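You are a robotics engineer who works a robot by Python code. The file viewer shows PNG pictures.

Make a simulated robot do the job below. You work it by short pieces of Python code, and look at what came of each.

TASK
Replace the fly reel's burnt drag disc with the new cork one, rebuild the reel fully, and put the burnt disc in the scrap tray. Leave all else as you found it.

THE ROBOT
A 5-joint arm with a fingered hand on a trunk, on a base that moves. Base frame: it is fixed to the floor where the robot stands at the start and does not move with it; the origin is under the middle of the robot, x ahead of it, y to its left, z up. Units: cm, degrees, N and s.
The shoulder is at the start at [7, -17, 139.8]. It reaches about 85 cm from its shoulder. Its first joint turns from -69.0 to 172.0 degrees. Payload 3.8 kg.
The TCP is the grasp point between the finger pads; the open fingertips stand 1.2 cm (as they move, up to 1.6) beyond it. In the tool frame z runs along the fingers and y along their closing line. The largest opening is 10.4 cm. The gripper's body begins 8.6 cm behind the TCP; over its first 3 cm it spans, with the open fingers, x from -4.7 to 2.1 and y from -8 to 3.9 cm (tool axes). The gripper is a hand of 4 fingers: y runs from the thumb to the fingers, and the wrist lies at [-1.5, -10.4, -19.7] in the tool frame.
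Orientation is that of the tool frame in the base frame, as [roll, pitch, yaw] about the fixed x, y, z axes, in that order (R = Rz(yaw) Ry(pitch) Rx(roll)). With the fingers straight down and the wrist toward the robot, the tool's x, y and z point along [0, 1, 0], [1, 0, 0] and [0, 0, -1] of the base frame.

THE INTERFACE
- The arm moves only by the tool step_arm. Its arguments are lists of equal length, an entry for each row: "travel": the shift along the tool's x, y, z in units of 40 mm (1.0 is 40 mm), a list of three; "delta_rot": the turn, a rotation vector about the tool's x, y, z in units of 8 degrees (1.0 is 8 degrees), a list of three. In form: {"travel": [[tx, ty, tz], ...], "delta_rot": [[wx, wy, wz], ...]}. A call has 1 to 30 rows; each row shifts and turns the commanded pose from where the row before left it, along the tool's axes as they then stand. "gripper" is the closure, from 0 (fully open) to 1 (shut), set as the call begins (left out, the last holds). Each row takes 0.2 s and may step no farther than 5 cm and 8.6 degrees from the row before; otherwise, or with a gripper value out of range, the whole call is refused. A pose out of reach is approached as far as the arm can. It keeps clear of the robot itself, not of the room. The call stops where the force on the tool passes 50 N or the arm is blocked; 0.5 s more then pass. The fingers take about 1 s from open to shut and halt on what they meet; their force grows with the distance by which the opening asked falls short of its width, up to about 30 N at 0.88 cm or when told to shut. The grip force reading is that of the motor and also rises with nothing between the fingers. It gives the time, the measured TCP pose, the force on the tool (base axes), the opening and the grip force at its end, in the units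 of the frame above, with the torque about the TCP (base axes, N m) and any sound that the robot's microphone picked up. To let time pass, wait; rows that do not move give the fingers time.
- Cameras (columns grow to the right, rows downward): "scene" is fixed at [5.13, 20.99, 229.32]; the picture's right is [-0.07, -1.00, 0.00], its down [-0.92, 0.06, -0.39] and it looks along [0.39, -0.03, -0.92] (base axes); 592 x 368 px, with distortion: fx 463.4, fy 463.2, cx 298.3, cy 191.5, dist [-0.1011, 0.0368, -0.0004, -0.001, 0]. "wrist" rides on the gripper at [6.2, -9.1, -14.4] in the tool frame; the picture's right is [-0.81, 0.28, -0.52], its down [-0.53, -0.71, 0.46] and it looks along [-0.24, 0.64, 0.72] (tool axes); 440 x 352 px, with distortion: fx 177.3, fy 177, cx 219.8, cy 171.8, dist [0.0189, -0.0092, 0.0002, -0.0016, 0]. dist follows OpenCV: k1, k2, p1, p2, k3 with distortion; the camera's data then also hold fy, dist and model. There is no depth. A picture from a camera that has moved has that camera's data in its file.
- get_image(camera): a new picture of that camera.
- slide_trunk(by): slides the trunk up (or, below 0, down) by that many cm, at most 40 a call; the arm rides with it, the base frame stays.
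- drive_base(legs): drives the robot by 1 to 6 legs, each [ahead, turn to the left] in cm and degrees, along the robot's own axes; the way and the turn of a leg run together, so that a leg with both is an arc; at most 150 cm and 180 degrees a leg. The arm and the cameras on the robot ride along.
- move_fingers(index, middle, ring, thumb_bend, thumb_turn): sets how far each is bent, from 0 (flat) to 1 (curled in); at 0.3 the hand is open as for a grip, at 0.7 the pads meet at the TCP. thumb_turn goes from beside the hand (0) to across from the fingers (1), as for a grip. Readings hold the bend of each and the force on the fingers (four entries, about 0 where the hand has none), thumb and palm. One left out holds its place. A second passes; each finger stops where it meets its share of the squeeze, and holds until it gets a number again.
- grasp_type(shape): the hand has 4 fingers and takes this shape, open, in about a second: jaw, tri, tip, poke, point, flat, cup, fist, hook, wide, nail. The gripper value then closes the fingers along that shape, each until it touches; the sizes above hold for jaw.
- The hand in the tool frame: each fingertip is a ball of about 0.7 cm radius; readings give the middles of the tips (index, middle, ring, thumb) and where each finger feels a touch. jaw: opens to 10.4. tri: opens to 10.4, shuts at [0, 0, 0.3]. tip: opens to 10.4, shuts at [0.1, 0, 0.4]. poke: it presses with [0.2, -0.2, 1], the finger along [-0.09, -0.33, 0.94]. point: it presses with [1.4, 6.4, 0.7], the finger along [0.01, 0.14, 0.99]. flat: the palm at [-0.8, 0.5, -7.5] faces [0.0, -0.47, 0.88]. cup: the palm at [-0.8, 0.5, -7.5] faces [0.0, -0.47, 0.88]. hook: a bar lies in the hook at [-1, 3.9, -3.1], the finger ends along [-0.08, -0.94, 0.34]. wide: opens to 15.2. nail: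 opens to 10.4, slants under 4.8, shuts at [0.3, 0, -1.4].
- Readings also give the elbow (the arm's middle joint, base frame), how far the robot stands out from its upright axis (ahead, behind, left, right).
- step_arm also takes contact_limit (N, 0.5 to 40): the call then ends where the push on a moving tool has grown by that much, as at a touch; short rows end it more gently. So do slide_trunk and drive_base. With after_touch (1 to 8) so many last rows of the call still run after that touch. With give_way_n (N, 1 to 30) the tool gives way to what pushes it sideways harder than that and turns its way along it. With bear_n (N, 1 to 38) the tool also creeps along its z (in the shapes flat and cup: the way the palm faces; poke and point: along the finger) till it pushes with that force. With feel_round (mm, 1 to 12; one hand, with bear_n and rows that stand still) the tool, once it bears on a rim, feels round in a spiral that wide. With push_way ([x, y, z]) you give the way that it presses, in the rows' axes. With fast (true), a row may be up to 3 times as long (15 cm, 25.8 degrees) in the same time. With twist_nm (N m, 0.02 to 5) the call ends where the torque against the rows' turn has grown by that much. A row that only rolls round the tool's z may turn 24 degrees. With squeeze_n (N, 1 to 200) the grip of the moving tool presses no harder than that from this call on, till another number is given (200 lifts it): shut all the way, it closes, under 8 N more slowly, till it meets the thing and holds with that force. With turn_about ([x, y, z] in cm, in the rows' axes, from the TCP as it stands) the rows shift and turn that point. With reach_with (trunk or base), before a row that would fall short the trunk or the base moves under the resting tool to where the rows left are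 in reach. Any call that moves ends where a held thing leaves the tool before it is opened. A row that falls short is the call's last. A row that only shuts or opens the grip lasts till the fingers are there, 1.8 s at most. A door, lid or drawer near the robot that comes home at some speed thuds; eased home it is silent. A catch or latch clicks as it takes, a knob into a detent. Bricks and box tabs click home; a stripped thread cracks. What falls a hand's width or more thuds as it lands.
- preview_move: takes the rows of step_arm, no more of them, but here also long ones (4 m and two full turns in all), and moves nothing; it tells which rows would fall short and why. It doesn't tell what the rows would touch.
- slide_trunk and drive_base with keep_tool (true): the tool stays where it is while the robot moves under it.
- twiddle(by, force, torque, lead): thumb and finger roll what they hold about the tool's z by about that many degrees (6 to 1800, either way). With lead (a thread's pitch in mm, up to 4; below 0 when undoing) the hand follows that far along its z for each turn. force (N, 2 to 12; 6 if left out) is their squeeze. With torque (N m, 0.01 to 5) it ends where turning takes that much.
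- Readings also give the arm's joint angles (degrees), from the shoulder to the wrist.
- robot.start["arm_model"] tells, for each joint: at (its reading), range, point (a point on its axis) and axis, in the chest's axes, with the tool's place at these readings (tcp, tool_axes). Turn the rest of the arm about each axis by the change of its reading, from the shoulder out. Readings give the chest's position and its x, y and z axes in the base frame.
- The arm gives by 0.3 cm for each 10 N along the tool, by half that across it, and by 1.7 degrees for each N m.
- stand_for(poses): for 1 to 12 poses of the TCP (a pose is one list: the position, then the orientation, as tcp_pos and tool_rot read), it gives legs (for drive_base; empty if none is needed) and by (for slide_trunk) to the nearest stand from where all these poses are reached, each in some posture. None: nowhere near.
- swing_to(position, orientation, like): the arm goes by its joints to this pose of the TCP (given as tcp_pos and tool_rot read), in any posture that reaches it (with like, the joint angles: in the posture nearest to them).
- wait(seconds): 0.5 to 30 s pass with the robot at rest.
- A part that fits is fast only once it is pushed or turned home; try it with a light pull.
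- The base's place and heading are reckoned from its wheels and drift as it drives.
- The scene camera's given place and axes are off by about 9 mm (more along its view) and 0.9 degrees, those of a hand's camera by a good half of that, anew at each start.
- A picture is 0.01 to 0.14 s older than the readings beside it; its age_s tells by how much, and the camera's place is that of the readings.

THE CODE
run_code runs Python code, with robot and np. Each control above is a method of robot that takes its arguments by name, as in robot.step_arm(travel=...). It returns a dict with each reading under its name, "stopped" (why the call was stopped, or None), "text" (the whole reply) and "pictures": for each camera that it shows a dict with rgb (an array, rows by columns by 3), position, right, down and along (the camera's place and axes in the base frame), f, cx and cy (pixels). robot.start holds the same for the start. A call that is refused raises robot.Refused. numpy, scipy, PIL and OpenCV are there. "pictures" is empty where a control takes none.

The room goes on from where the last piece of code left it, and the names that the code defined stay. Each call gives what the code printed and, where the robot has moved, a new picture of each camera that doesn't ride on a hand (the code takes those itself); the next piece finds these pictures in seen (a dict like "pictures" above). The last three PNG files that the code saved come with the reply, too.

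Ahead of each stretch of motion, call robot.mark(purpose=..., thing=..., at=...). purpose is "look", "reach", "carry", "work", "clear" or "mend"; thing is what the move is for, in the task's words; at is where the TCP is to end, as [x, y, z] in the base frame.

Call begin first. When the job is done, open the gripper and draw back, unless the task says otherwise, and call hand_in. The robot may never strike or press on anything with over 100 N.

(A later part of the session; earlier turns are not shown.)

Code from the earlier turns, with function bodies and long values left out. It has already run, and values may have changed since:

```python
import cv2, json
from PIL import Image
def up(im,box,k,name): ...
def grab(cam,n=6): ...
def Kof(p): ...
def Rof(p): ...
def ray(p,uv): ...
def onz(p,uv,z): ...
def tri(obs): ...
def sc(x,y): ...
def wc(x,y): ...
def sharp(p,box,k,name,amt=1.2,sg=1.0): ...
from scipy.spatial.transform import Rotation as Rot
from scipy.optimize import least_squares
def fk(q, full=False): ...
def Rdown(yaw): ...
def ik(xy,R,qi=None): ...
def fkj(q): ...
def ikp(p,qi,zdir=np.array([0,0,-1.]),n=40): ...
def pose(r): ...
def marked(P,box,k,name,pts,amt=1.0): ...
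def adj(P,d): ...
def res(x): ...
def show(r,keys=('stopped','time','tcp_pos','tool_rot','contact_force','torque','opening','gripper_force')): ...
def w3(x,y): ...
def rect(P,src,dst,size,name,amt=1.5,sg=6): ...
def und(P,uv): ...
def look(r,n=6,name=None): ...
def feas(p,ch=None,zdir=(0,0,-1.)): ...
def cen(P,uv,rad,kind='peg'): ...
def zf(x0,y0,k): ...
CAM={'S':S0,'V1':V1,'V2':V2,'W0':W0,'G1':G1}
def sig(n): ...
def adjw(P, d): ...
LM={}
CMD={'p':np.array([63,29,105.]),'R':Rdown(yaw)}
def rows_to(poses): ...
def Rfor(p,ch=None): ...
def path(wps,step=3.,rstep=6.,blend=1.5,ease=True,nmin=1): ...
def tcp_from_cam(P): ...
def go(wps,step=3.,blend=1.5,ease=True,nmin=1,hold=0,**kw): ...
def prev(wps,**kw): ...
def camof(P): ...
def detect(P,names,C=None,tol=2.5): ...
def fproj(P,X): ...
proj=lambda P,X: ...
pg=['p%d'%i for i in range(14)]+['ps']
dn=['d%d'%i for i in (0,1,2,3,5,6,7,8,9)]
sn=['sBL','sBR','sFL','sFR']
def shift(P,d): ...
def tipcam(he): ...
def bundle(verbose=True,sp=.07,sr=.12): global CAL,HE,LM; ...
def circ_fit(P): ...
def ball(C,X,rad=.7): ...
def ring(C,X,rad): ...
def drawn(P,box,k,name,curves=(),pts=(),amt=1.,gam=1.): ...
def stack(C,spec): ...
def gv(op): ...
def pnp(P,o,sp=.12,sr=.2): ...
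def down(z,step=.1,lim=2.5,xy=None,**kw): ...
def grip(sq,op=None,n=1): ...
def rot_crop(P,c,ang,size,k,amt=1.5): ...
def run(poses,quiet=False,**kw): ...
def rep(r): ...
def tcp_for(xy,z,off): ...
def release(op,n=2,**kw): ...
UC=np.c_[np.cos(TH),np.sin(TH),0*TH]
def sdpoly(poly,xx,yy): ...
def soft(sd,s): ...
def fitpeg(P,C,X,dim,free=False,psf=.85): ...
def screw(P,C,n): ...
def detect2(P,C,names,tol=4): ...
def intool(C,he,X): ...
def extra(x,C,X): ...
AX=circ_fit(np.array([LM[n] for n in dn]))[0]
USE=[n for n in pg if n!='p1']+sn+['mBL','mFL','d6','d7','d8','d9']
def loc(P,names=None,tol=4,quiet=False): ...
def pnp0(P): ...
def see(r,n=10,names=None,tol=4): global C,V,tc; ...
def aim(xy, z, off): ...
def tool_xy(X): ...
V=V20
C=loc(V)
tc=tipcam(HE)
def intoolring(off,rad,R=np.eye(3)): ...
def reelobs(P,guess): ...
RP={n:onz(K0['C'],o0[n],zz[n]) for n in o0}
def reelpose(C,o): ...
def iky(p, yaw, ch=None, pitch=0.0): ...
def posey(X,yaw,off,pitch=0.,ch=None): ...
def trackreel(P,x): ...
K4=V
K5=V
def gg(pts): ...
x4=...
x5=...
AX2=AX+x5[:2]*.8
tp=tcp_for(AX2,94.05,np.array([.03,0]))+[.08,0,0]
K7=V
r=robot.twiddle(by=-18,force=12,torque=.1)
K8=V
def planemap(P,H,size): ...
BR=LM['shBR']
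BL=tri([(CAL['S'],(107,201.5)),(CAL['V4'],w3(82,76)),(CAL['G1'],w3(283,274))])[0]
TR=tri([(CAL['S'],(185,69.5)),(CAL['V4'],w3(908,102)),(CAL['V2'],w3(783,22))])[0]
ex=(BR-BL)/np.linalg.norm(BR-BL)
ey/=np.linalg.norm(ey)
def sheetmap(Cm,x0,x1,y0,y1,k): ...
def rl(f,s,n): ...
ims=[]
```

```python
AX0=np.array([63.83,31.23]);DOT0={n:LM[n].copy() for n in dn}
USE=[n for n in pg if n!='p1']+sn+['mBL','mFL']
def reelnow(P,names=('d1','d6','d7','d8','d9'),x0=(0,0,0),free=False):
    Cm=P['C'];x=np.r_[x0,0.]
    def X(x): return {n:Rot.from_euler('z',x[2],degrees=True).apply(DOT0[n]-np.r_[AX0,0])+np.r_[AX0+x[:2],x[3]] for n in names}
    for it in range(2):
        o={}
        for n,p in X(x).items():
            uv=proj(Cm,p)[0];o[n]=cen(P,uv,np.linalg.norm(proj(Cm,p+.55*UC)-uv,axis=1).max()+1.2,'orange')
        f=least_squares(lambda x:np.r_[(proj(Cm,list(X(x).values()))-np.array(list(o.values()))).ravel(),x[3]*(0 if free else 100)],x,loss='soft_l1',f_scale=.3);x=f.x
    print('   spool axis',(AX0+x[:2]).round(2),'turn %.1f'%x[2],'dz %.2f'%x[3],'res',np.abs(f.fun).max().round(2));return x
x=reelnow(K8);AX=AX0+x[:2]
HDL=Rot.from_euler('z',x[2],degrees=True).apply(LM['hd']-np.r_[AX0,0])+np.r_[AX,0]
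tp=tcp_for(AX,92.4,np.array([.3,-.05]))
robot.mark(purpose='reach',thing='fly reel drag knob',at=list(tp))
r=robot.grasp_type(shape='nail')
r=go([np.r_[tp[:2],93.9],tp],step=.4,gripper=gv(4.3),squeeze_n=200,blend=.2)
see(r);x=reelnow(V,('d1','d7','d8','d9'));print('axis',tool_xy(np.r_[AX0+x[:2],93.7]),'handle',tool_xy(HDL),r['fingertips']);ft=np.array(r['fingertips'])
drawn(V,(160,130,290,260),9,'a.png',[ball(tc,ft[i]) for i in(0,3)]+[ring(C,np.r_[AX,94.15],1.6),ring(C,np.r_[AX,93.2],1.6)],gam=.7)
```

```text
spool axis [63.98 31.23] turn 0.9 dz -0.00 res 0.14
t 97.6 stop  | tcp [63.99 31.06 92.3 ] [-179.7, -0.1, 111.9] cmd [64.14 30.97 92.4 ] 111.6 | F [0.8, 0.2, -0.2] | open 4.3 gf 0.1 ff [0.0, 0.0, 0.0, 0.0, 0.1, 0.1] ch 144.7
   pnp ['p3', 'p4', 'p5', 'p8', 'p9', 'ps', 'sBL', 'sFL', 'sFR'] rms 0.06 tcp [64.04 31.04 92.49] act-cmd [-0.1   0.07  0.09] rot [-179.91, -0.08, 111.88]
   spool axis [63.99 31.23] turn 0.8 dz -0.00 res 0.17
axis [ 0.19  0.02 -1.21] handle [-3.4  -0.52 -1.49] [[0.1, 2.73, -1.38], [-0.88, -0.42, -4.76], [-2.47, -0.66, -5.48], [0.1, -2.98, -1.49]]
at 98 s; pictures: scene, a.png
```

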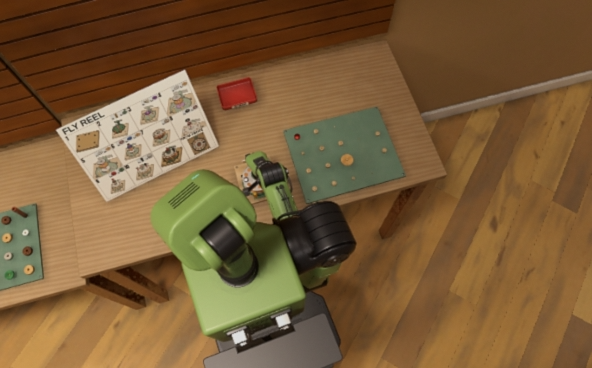

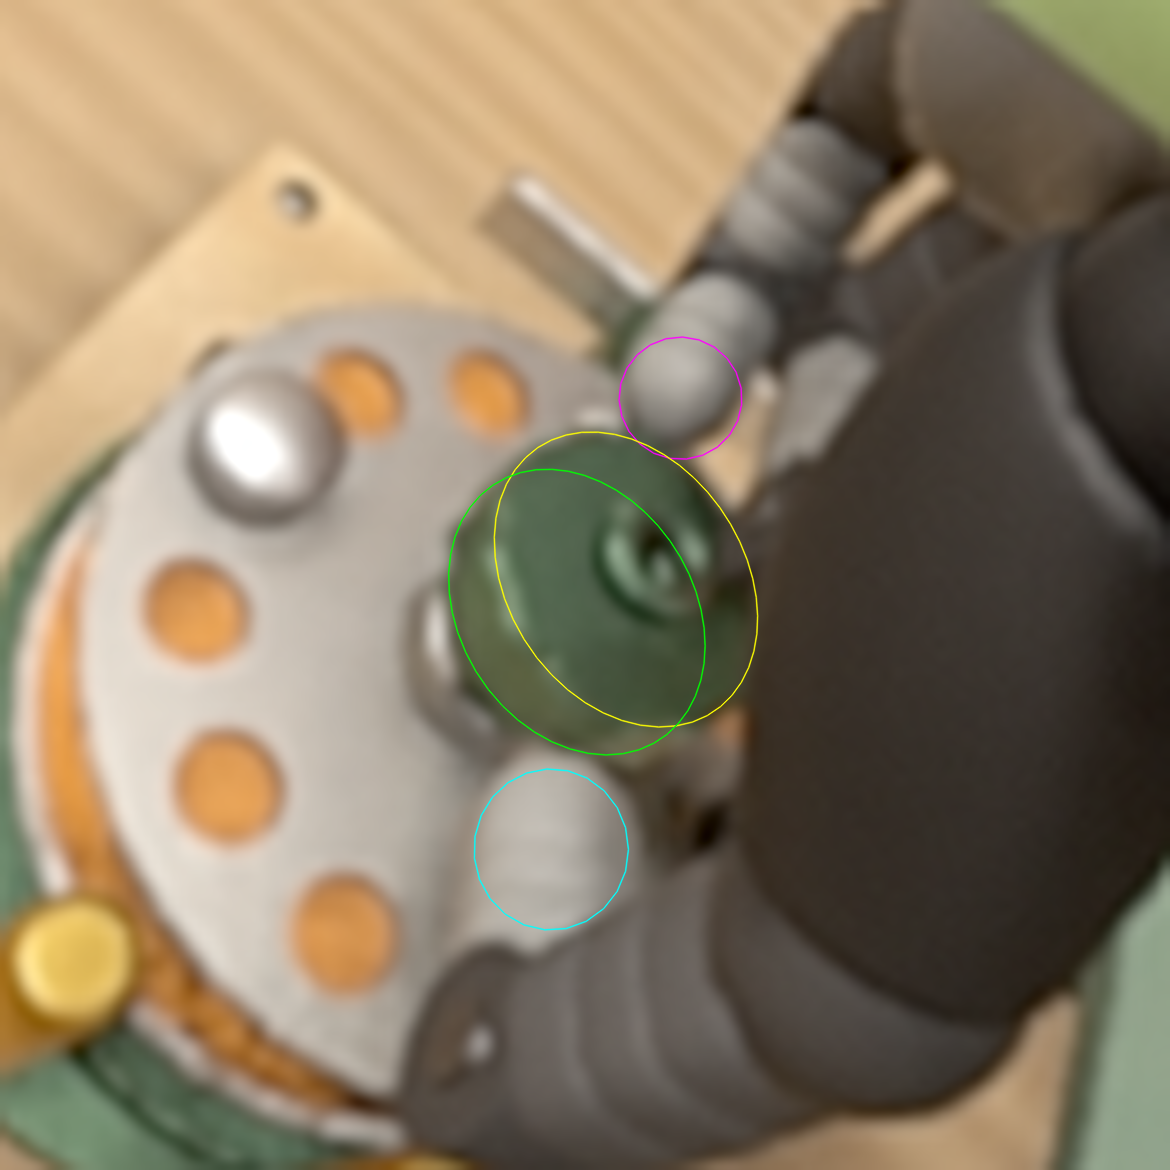

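```python
robot.mark(purpose='work',thing='fly reel drag knob',at=list(CMD['p']+[0,0,.5]))
r=grip(25,n=2)
def mf(**k):
    r=robot.move_fingers(**k);rep(r);print('   bend',r['bend'],'tips',r['fingertips'],'T',r['torque']);return r
r=mf(ring=.86)
see(r);ft=np.array(r['fingertips'])
drawn(V,(160,130,290,260),9,'a.png',[ball(tc,ft[i]) for i in(0,2,3)]+[ring(C,HDL,.7)],gam=.7)
```

```text
t 98.9 stop  | tcp [64.   31.04 92.32] [-179.7, -0.1, 111.9] cmd [64.14 30.97 92.4 ] 111.6 | F [-0.3, 0.0, 1.1] | open 2.93 gf 14.1 ff [16.7, 0.0, 0.0, 0.0, 16.6, 0.1] ch 144.74
    {'mean force': [0.34, 0.26, 0.17], 'touch': [[0.11, 1.6, -0.92], None, None, [0.45, -1.87, -1.05]]}
   tips [[0.25, 2.08, -1.41], [-0.84, -0.41, -5.14], [-2.54, -0.59, -5.95], [0.15, -2.4, -1.52]]
t 99.8 stop  | tcp [64.1  31.07 92.51] [-179.8, -0.1, 111.9] cmd [64.14 30.97 92.4 ] 111.6 | F [-0.3, 0.8, 1.8] | open 2.93 gf 11.7 ff [12.4, 0.1, 0.0, 0.0, 12.2, 0.0] ch 144.74
    {'mean force': [-0.44, -0.44, 1.33], 'touch': [[0.07, 1.57, -0.87], None, None, [0.35, -1.8, -1.03]]}
   bend [0.71, 0.98, 0.92, 0.5, 1.0] tips [[0.34, 2.11, -1.29], [-0.86, -0.35, -5.42], [-2.51, -1.07, -5.02], [0.15, -2.4, -1.52]] T [0.02, -0.03, 0.02]
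   pnp ['p3', 'p4', 'p5', 'p8', 'p9', 'ps', 'sBL', 'sFL', 'sFR'] rms 0.05 tcp [64.02 31.04 92.5 ] act-cmd [-0.12  0.07  0.1 ] rot [-179.97, -0.1, 111.88]
at 100 s; pictures: scene, a.png
```

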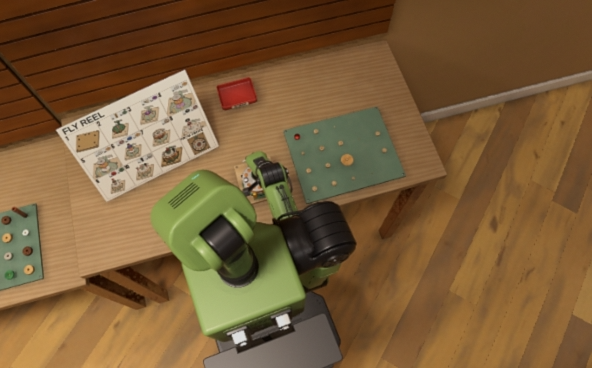

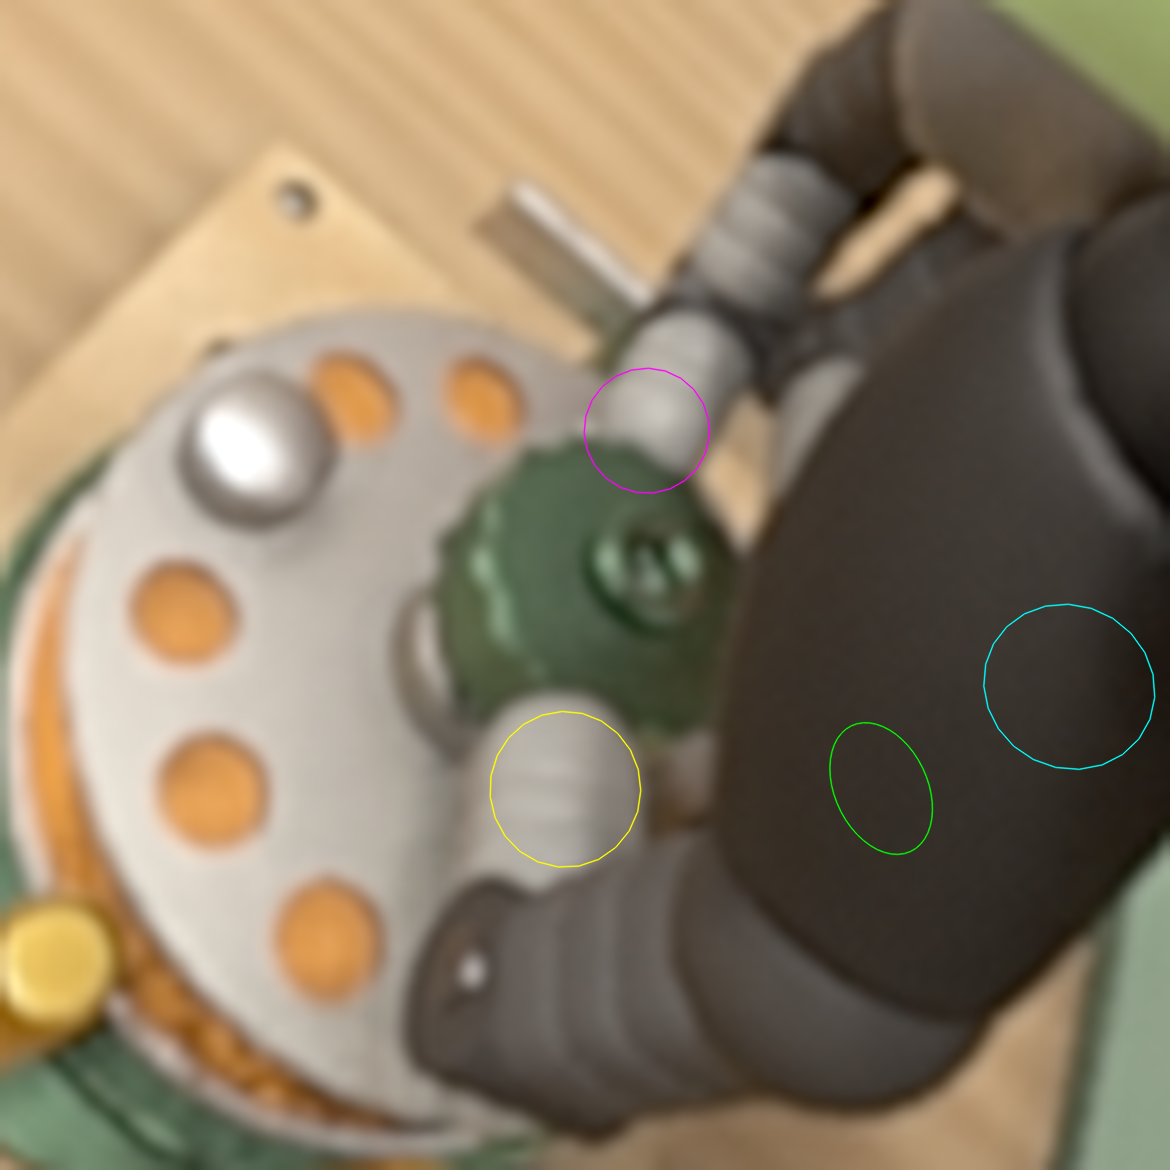

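```python
r=mf(ring=.78)
```

```text
t 100.7 stop  | tcp [64.1  31.07 92.51] [-179.8, -0.1, 111.9] cmd [64.14 30.97 92.4 ] 111.6 | F [0.4, -0.6, 1.7] | open 2.93 gf 12.4 ff [12.4, 0.0, 0.0, 0.0, 12.2, 0.1] ch 144.74
    {'mean force': [0.09, 0.01, 1.76], 'touch': [[-0.07, 1.51, -0.95], None, None, [0.46, -1.84, -1.14]]}
   bend [0.71, 0.98, 0.86, 0.5, 1.0] tips [[0.34, 2.11, -1.29], [-0.86, -0.35, -5.42], [-2.46, -1.07, -3.69], [0.15, -2.4, -1.52]] T [0.01, 0.0, 0.01]
at 101 s; pictures: scene
```

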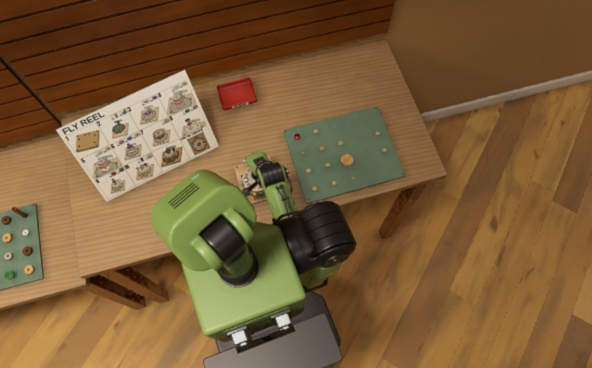

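```python
r=mf(ring=.69)
```

```text
t 101.6 stop  | tcp [64.11 31.04 92.53] [-179.8, 0.0, 111.9] cmd [64.14 30.97 92.4 ] 111.6 | F [-0.6, 0.7, 2.3] | open 2.94 gf 14.2 ff [11.7, 0.1, 5.7, 0.0, 11.2, 0.0] ch 144.74
    {'mean force': [-0.48, 0.32, 2.27], 'touch': [[-0.02, 1.61, -0.87], None, [-2.87, -0.58, -1.78], [0.43, -1.81, -1.14]]}
   bend [0.71, 0.98, 0.81, 0.5, 1.0] tips [[0.34, 2.11, -1.29], [-0.86, -0.35, -5.42], [-2.6, -0.55, -2.46], [0.32, -2.39, -1.39]] T [-0.14, 0.01, 0.03]
at 102 s; pictures: scene
```

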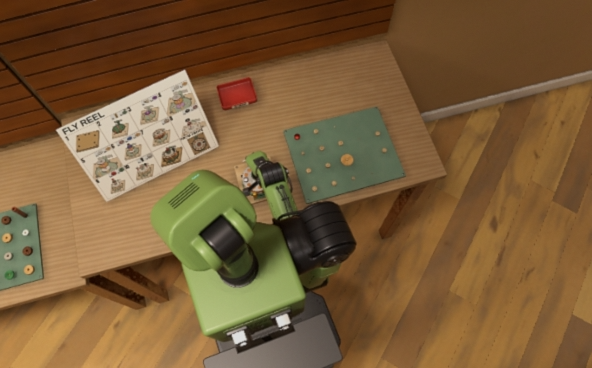

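```python
r=mf(ring=.67)
p=CMD['p'].copy();r=run([(p+[0,0,z],CMD['R']) for z in(.08,.15,.15,.15)]);print(r['fingertips'],r['torque'])
see(r);x=reelnow(V,('d1','d7','d8','d9'),x0=(.1,0,0),free=True);ft=np.array(r['fingertips'])
drawn(V,(130,130,290,290),8,'a.png',[ring(C,np.r_[AX0+x[:2],94.15],1.6),ring(C,np.r_[AX0+x[:2],93.2],1.6)],pts=proj(C,list(RP.values())),gam=.7)
```

```text
t 102.5 stop  | tcp [64.11 30.83 92.78] [180.0, 0.5, 112.0] cmd [64.14 30.97 92.4 ] 111.6 | F [-2.2, 1.5, 6.2] | open 2.93 gf 16.3 ff [12.6, 0.1, 10.6, 0.0, 9.7, 0.0] ch 144.69
    {'mean force': [-1.23, 2.02, 4.61], 'touch': [[0.08, 1.63, -0.98], None, [-2.82, -0.14, -1.6], [0.58, -1.84, -1.22]]}
   bend [0.71, 0.98, 0.79, 0.5, 1.0] tips [[0.34, 2.11, -1.29], [-0.86, -0.35, -5.42], [-2.56, -0.25, -2.3], [0.3, -2.32, -1.47]] T [-0.26, -0.18, -0.03]
t 103.4 stop  | tcp [64.07 30.79 92.82] [180.0, 0.4, 112.0] cmd [64.14 30.97 92.55] 111.6 | F [-0.3, 0.3, 3.1] | open 2.93 gf 16.1 ff [11.8, 0.0, 10.8, 0.0, 8.9, 0.1] ch 144.72
    {'mean force': [-0.4, 1.17, 3.14], 'touch': [[0.14, 1.69, -0.89], None, [-2.82, -0.02, -1.56], [0.39, -1.74, -1.13]]}
[[0.34, 2.11, -1.29], [-0.86, -0.35, -5.42], [-2.62, -0.05, -2.3], [0.23, -2.26, -1.39]] [-0.29, -0.12, -0.01]
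   pnp ['p3', 'p4', 'p5', 'p8', 'p9', 'ps', 'sBL', 'sFL', 'sFR'] rms 0.05 tcp [64.08 30.72 92.74] act-cmd [-0.06 -0.25  0.19] rot [179.97, 0.35, 111.98]
   spool axis [64.02 31.03] turn 7.4 dz 0.02 res 0.9
at 103 s; pictures: scene, a.png
```

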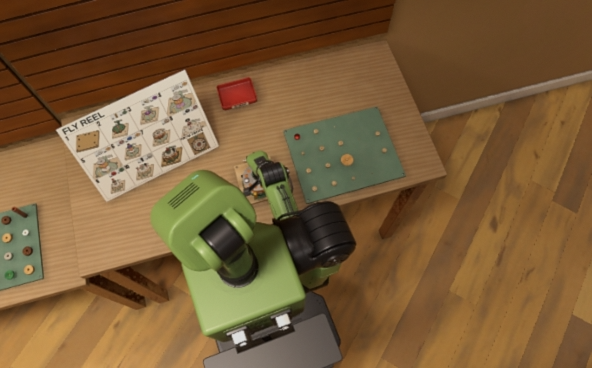

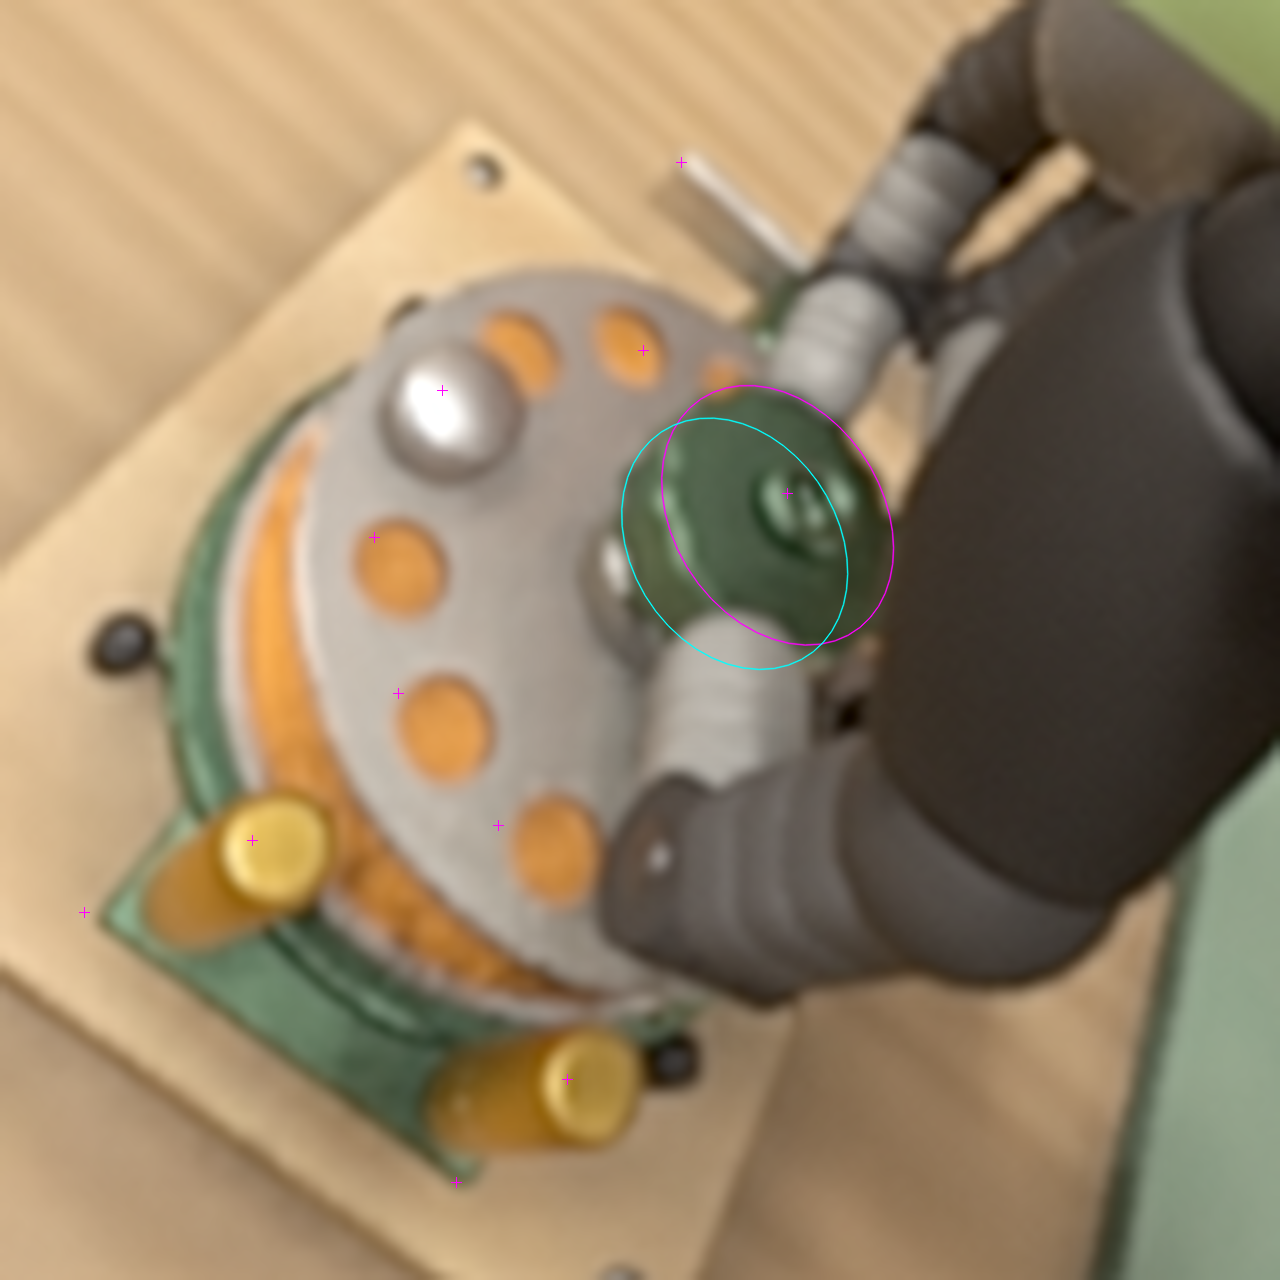

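```python
p=CMD['p'].copy();r=run([(p+[0,0,z],CMD['R']) for z in(.1,.2,.25,.25,.25,.25)]);print(r['fingertips'],r['torque'])
see(r);x=reelnow(V,('d1','d7','d8','d9'),x0=x[:3],free=True);ft=np.array(r['fingertips'])
drawn(V,(130,130,290,290),8,'a.png',[ring(C,np.r_[AX0+x[:2],94.15],1.6),ring(C,np.r_[AX0+x[:2],93.2],1.6)],pts=proj(C,list(RP.values())),gam=.7)
```

```text
t 105.4 stop  | tcp [64.17 30.82 92.82] [-179.9, 0.1, 112.0] cmd [64.14 30.97 92.8 ] 111.6 | F [0.9, -1.8, -0.5] | open 2.89 gf 15.0 ff [10.9, 0.1, 8.6, 0.0, 9.3, 0.0] ch 144.81
    {'mean force': [0.77, -1.45, -0.52], 'touch': [[0.08, 1.53, -0.94], None, [-2.95, 0.2, -1.41], [0.45, -1.86, -1.26]]}
[[0.29, 2.07, -1.19], [-0.86, -0.35, -5.42], [-2.65, 0.11, -2.08], [0.23, -2.26, -1.39]] [-0.22, -0.12, -0.06]
   pnp ['p3', 'p4', 'p5', 'p8', 'p9', 'ps', 'sBL', 'sFL', 'sFR'] rms 0.05 tcp [64.07 30.83 92.91] act-cmd [-0.07 -0.14  0.11] rot [179.98, 0.09, 112.01]
   spool axis [63.95 31.14] turn 11.5 dz 0.18 res 0.55
at 105 s; pictures: scene, a.png
```

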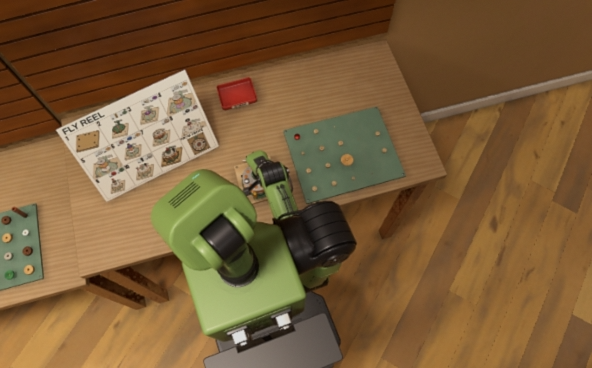

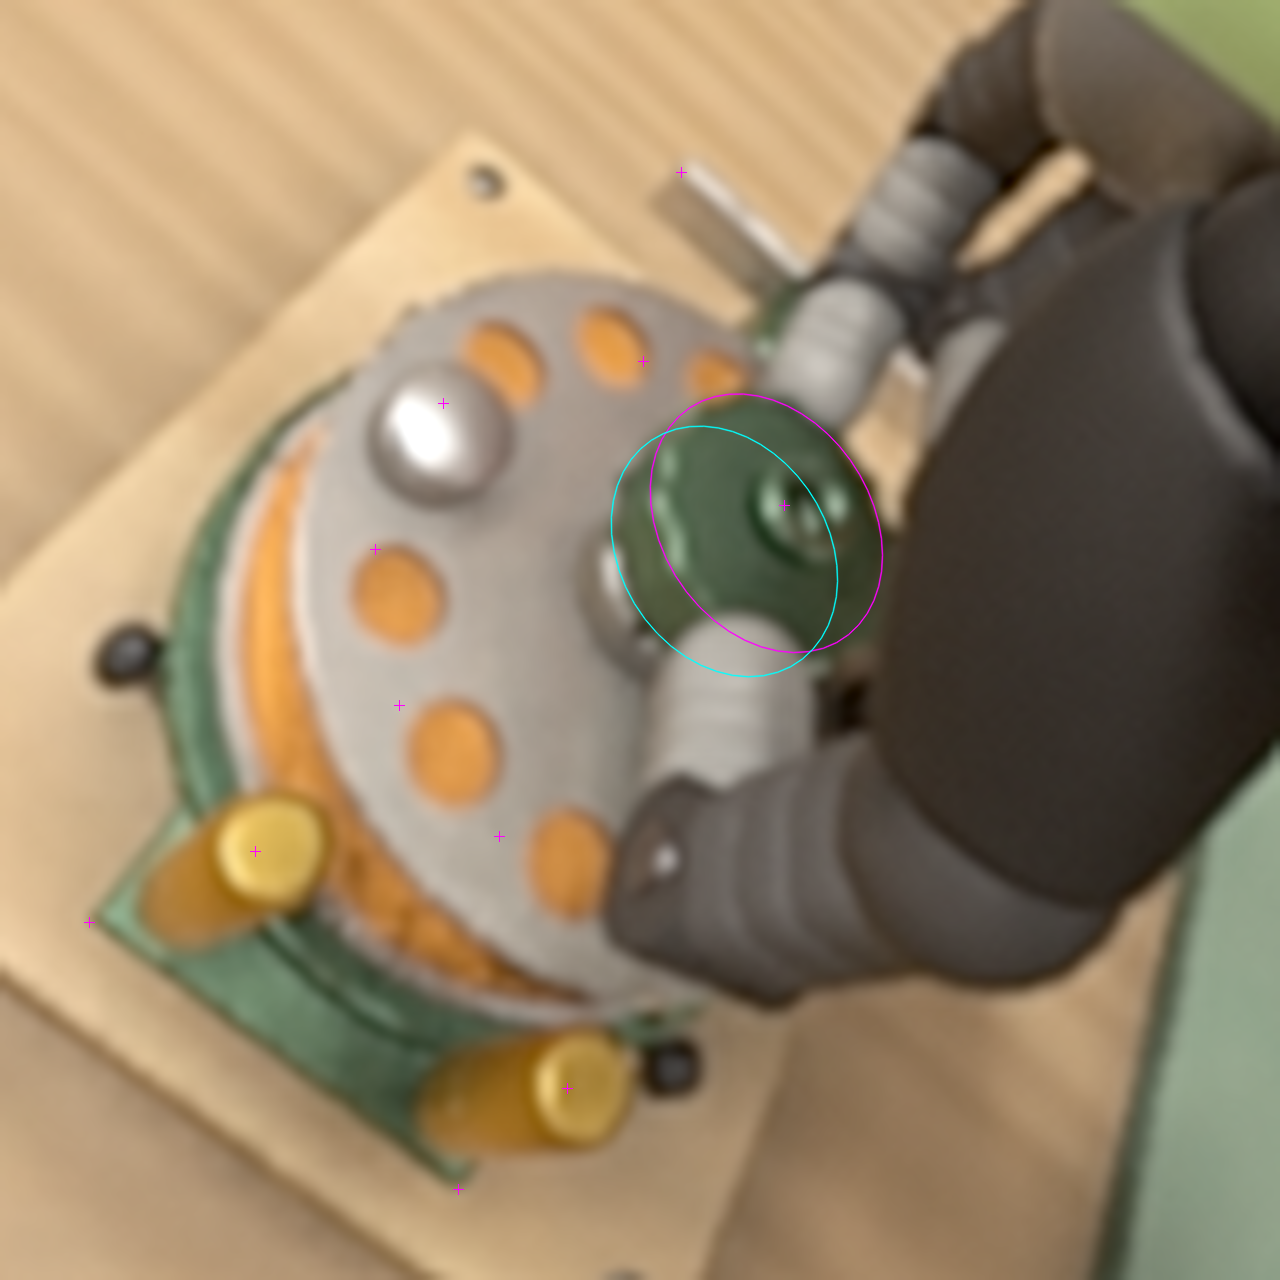

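```python
robot.mark(purpose='mend',thing='fly reel drag knob',at=[63.98,31.15,94.05])
r=mf(ring=.9)
r=run([(CMD['p'],CMD['R'])]*2,gripper=gv(4.6),squeeze_n=200)
see(r);x=reelnow(V,('d1','d7','d8','d9'),x0=x[:3],free=True);AX=AX0+x[:2];K9=V
drawn(V,(130,130,290,290),8,'a.png',[ring(C,np.r_[AX,94.15],1.6),ring(C,np.r_[AX,93.2],1.6)],pts=proj(C,list(RP.values())),gam=.7)
```

```text
t 106.3 stop  | tcp [63.92 31.24 92.9 ] [180.0, -0.1, 112.1] cmd [64.14 30.97 92.8 ] 111.6 | F [1.8, -2.1, -2.1] | open 2.89 gf 12.4 ff [12.8, 0.0, 0.5, 0.0, 11.6, 0.0] ch 144.81
    {'mean force': [1.3, -1.89, -2.53], 'touch': [[0.04, 1.61, -0.91], None, [-3.03, 0.39, -1.78], [0.38, -1.8, -1.06]]}
   bend [0.71, 0.98, 0.83, 0.5, 1.0] tips [[0.37, 2.15, -1.3], [-0.86, -0.35, -5.42], [-2.51, -0.69, -2.94], [0.23, -2.26, -1.39]] T [-0.04, -0.05, 0.04]
t 108.5 stop  | tcp [64.1  31.14 92.92] [-179.9, -0.1, 112.0] cmd [64.14 30.97 92.8 ] 111.6 | F [-0.3, -0.3, -0.2] | open 4.88 gf 0.1 ff [0.0, 0.0, 0.0, 0.0, 0.1, 0.0] ch 144.8
    {'mean force': [0.23, -0.36, -0.48]}
   pnp ['p3', 'p4', 'p5', 'p8', 'p9', 'ps', 'sBL', 'sFL', 'sFR'] rms 0.04 tcp [63.95 31.17 92.92] act-cmd [-0.19  0.2   0.12] rot [-179.93, -0.21, 112.01]
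   spool axis [63.77 31.34] turn 6.8 dz 0.03 res 0.12
at 109 s; pictures: scene, a.png
```

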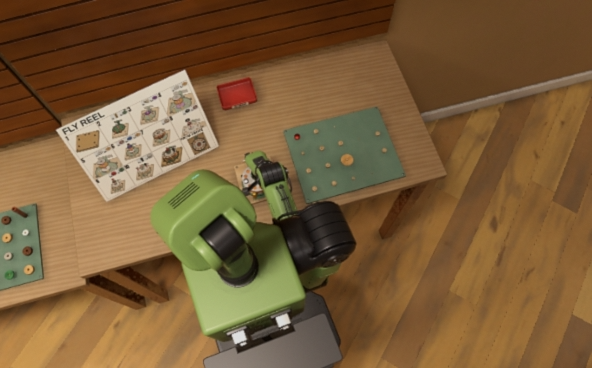

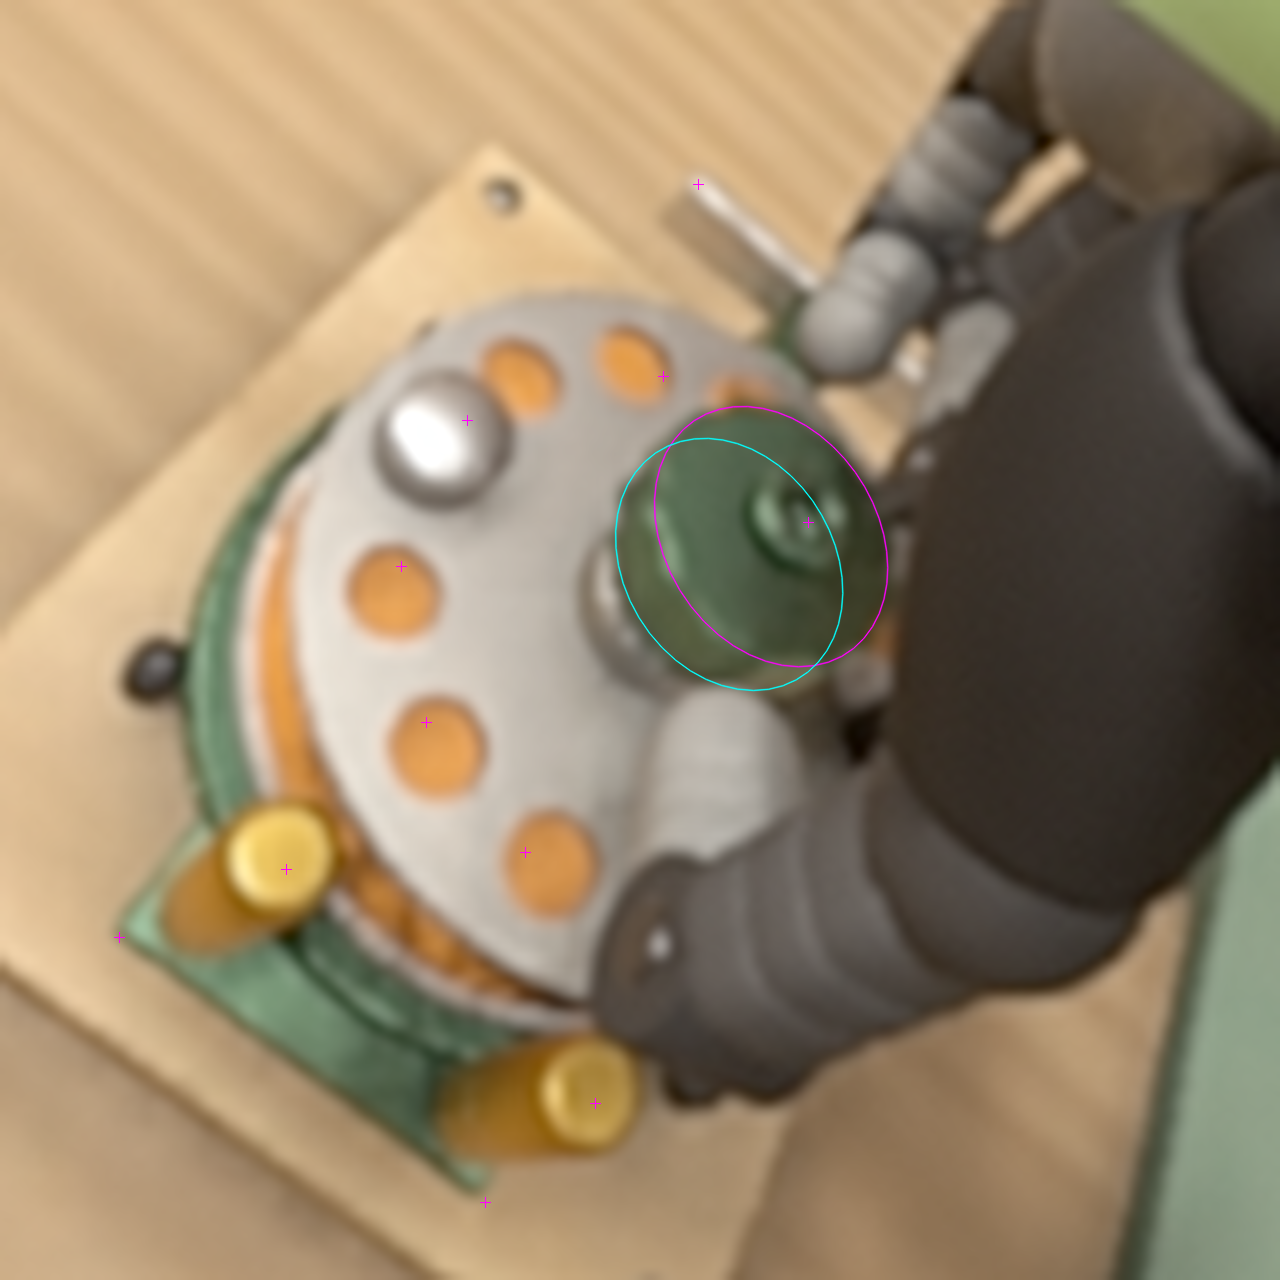

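```python
tp=tcp_for(AX,94.0,np.array([.05,0]))+[.1,-.08,0]
robot.mark(purpose='work',thing='fly reel drag knob',at=list(tp))
r=go([tp],step=.6,quiet=True)
r=robot.grasp_type(shape='tip')
see(r);x=reelnow(V,('d1','d7','d8','d9'),x0=x[:3]);print('axis',tool_xy(np.r_[AX0+x[:2],93.7]));K10=V
r=robot.twiddle(by=-20,force=12,torque=.3);print(r['text'])
see(r,n=20);K11=V
Image.fromarray(np.vstack([np.hstack([drawn(P,(190,178,240,224),14,None,gam=.55,amt=1.5) for P in(K10,K11)]),np.hstack([drawn(P,(130,160,270,290),5,None,pts=proj(P['C'],list(RP.values())),gam=.8) for P in(K10,K11)])])).save('a.png')
```

```text
pnp ['p3', 'p4', 'p5', 'p8', 'p9', 'ps', 'sBL', 'sFL', 'sFR'] rms 0.05 tcp [63.79 31.3  94.06] act-cmd [-0.09  0.1   0.06] rot [-179.99, -0.23, 112.49]
   spool axis [63.78 31.32] turn 6.6 dz -0.00 res 0.14
axis [ 0.02 -0.    0.36]
time: 124.0
tcp_pos: [63.86, 31.35, 94.05]
tool_rot: [-179.9, 0.0, 112.5]
contact_force: [0.0, 0.0, -0.1]
mean force: [0.57, -0.18, 0.04]
torque: [0.01, 0.0, 0.03]
opening: 3.76
gripper_force: 0.1
shape: tip
bend: [0.55, 0.95, 0.98, 0.56, 1.0]
finger forces: [0.1, 0.0, 0.0, 0.1, 0.0, 0.1]
fingertips: [[0.1, 2.57, 0.35], [-0.85, -0.26, -5.07], [-2.55, -0.62, -5.92], [-0.02, -2.73, 0.32]]
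joint angles: [-4.8, -4.6, 0.0, 106.9, 0.0, -65.4, -7.4]
elbow: [27.62, 18.05, 110.71]
trunk travel left (down, up): [-90.0, 4.0]
robot x, y, heading: [16.22, 30.02, 17.2]
stands out: [50.5, 27.2, 30.9, 30.9]
chest position: [16.61, 29.72, 144.8]
chest axes: [[0.9567, 0.2912, 0.0], [-0.2912, 0.9567, 0.0001], [0.0, -0.0001, 1.0]]
fingers rolled: -18.0
strokes: 3
   pnp ['p3', 'p4', 'p5', 'p8', 'p9', 'ps', 'sBL', 'sFL', 'sFR'] rms 0.05 tcp [63.79 31.29 94.06] act-cmd [-0.09  0.08  0.06] rot [-180.0, -0.19, 112.48]
at 124 s; pictures: scene, a.png
```

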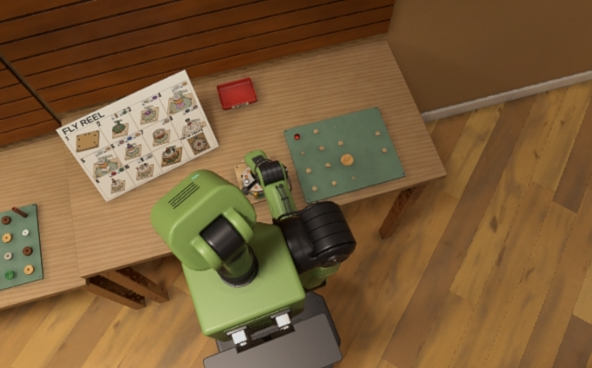

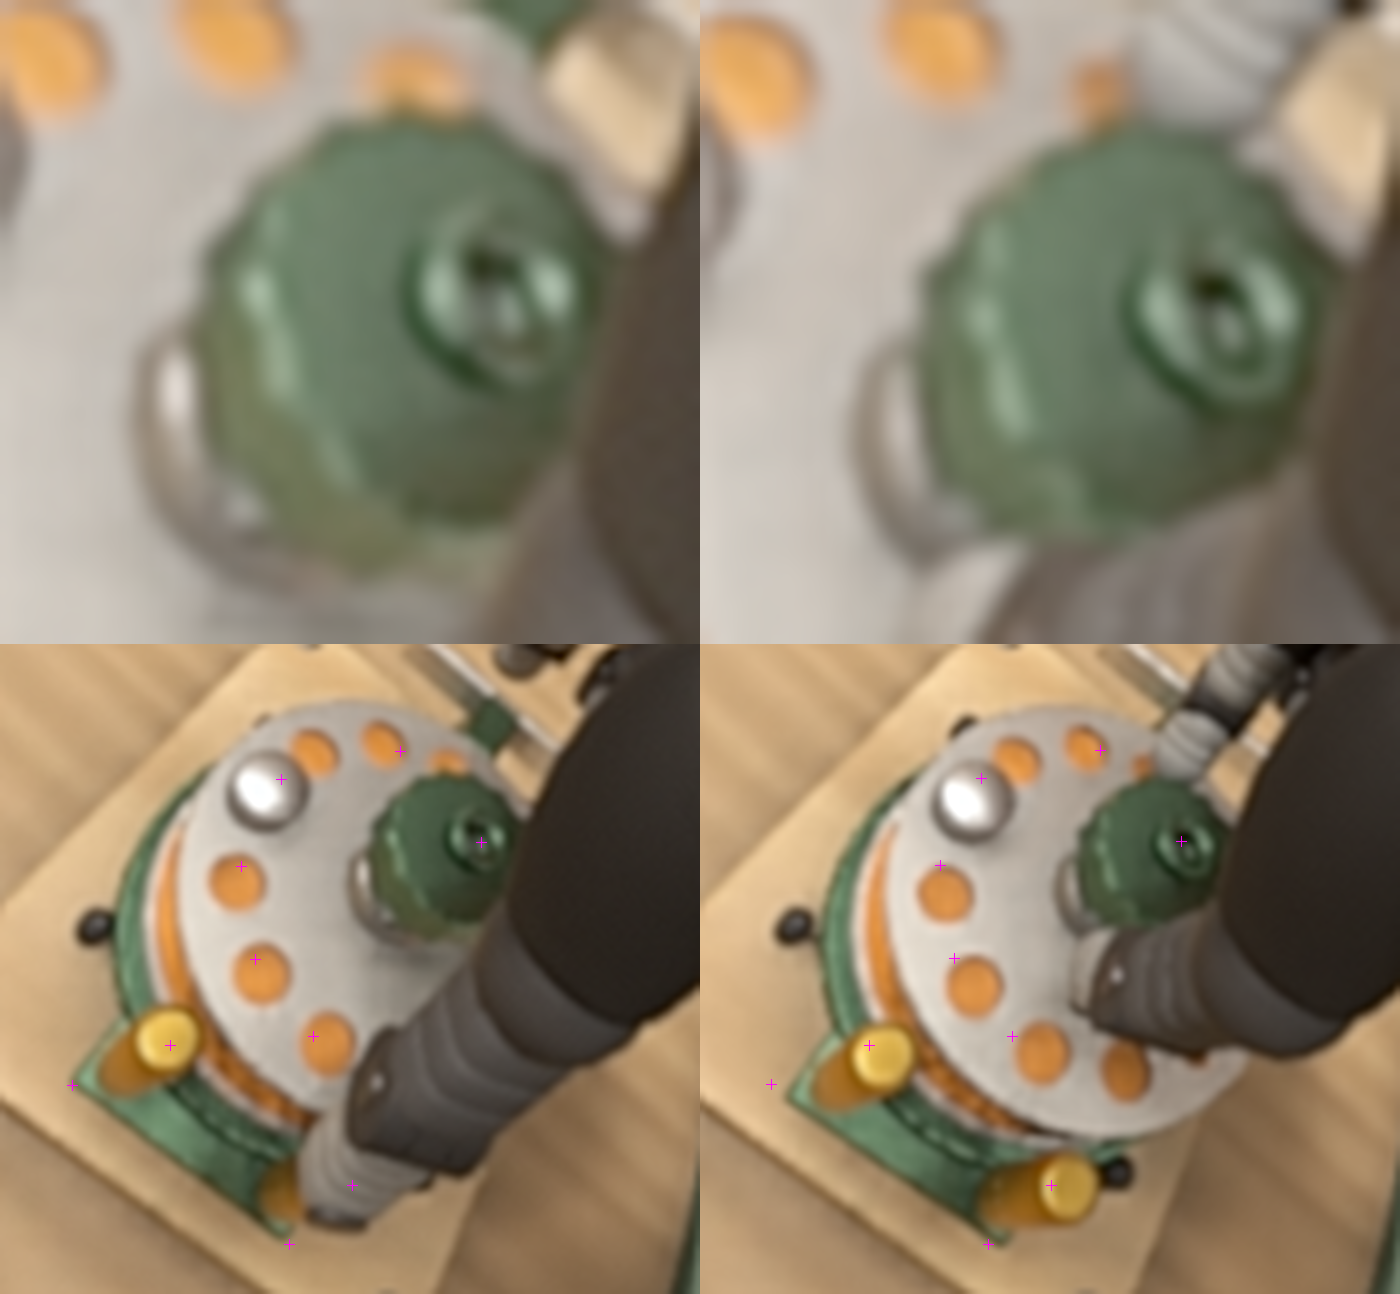

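```python
x=reelnow(K11,('d1','d7','d8','d9'),x0=x[:3]);AX=AX0+x[:2]
off=np.array([.05,0,.33]);X0=np.r_[AX,93.68]
for yw in(88,95,100,112,120,130,136):
    p,R=posey(X0,yw,off);print(yw,Rot.from_matrix(R).as_euler('xyz',degrees=True).round(1),iky(p,yw)[0].round(1))
ps=[posey(X0,yw,off) for yw in np.arange(112,136,2.)];T,W=rows_to(ps);print(robot.preview_move(travel=T,delta_rot=W)['text'])
ps=[posey(X0,yw,off) for yw in np.arange(112,86,-2.)];T,W=rows_to(ps);print(robot.preview_move(travel=T,delta_rot=W)['text'])
def unwrap(P,ax,z,rs):
    th=np.radians(np.arange(0,360,1.));out=[]
    for rr in rs:
        uv=proj(P['C'],np.c_[ax[0]+rr*np.cos(th),ax[1]+rr*np.sin(th),np.full(360,z)]).astype(np.float32);out.append(cv2.remap(P['rgbf'],uv[None,:,0],uv[None,:,1],cv2.INTER_CUBIC)[0])
    return np.array(out)
ims=[]
for P,xx in((K4,x4[:2]),(K5,x5[:2]),(K8,np.array([.15,0])),(K10,np.array([-.05,.09])),(K11,x[:2])):
    u=unwrap(P,AX0+xx,94.05,np.arange(1.1,2.3,.02));u=255*(np.clip(u,0,255)/255)**.55;u=cv2.resize(u,None,fx=4,fy=3);ims.append(np.clip(u+2*(u-cv2.GaussianBlur(u,(0,0),25)),0,255).astype(np.uint8))
Image.fromarray(np.vstack(ims)).save('a.png')
```

```text
spool axis [63.84 31.09] turn 8.7 dz 0.00 res 0.14
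88 [-180.   -16.9   88. ] [ -8.6  -2.  107.9 -59.2  23.7]
95 [-180.   -11.6   95. ] [ -7.   -2.6 107.6 -62.1  14.7]
100 [-180.   -8.  100.] [ -6.1  -3.  107.3 -63.6   8.4]
112 [-1.80e+02 -1.00e-01  1.12e+02] [ -5.   -4.1 107.  -65.2  -6.7]
120 [-180.     5.3  120. ] [ -5.   -4.9 107.  -65.  -16.8]
130 [-180.    12.5  130. ] [ -5.8  -6.1 107.4 -63.1 -29.9]
136 [-180.    17.4  136. ] [ -6.9  -6.9 107.7 -60.8 -38.2]
every row is in reach
fingertips at the last pose, as now bent (base frame): [[65.5, 33.1, 93.6], [63.1, 31.4, 99.1], [63.8, 30.3, 100.4], [61.7, 29.4, 93.7]]
every row is in reach
fingertips at the last pose, as now bent (base frame): [[66.3, 31.2, 93.7], [63.4, 28.8, 98.6], [63.0, 27.0, 99.0], [61.0, 31.3, 93.8]]
at 124 s; pictures: scene, a.png
```

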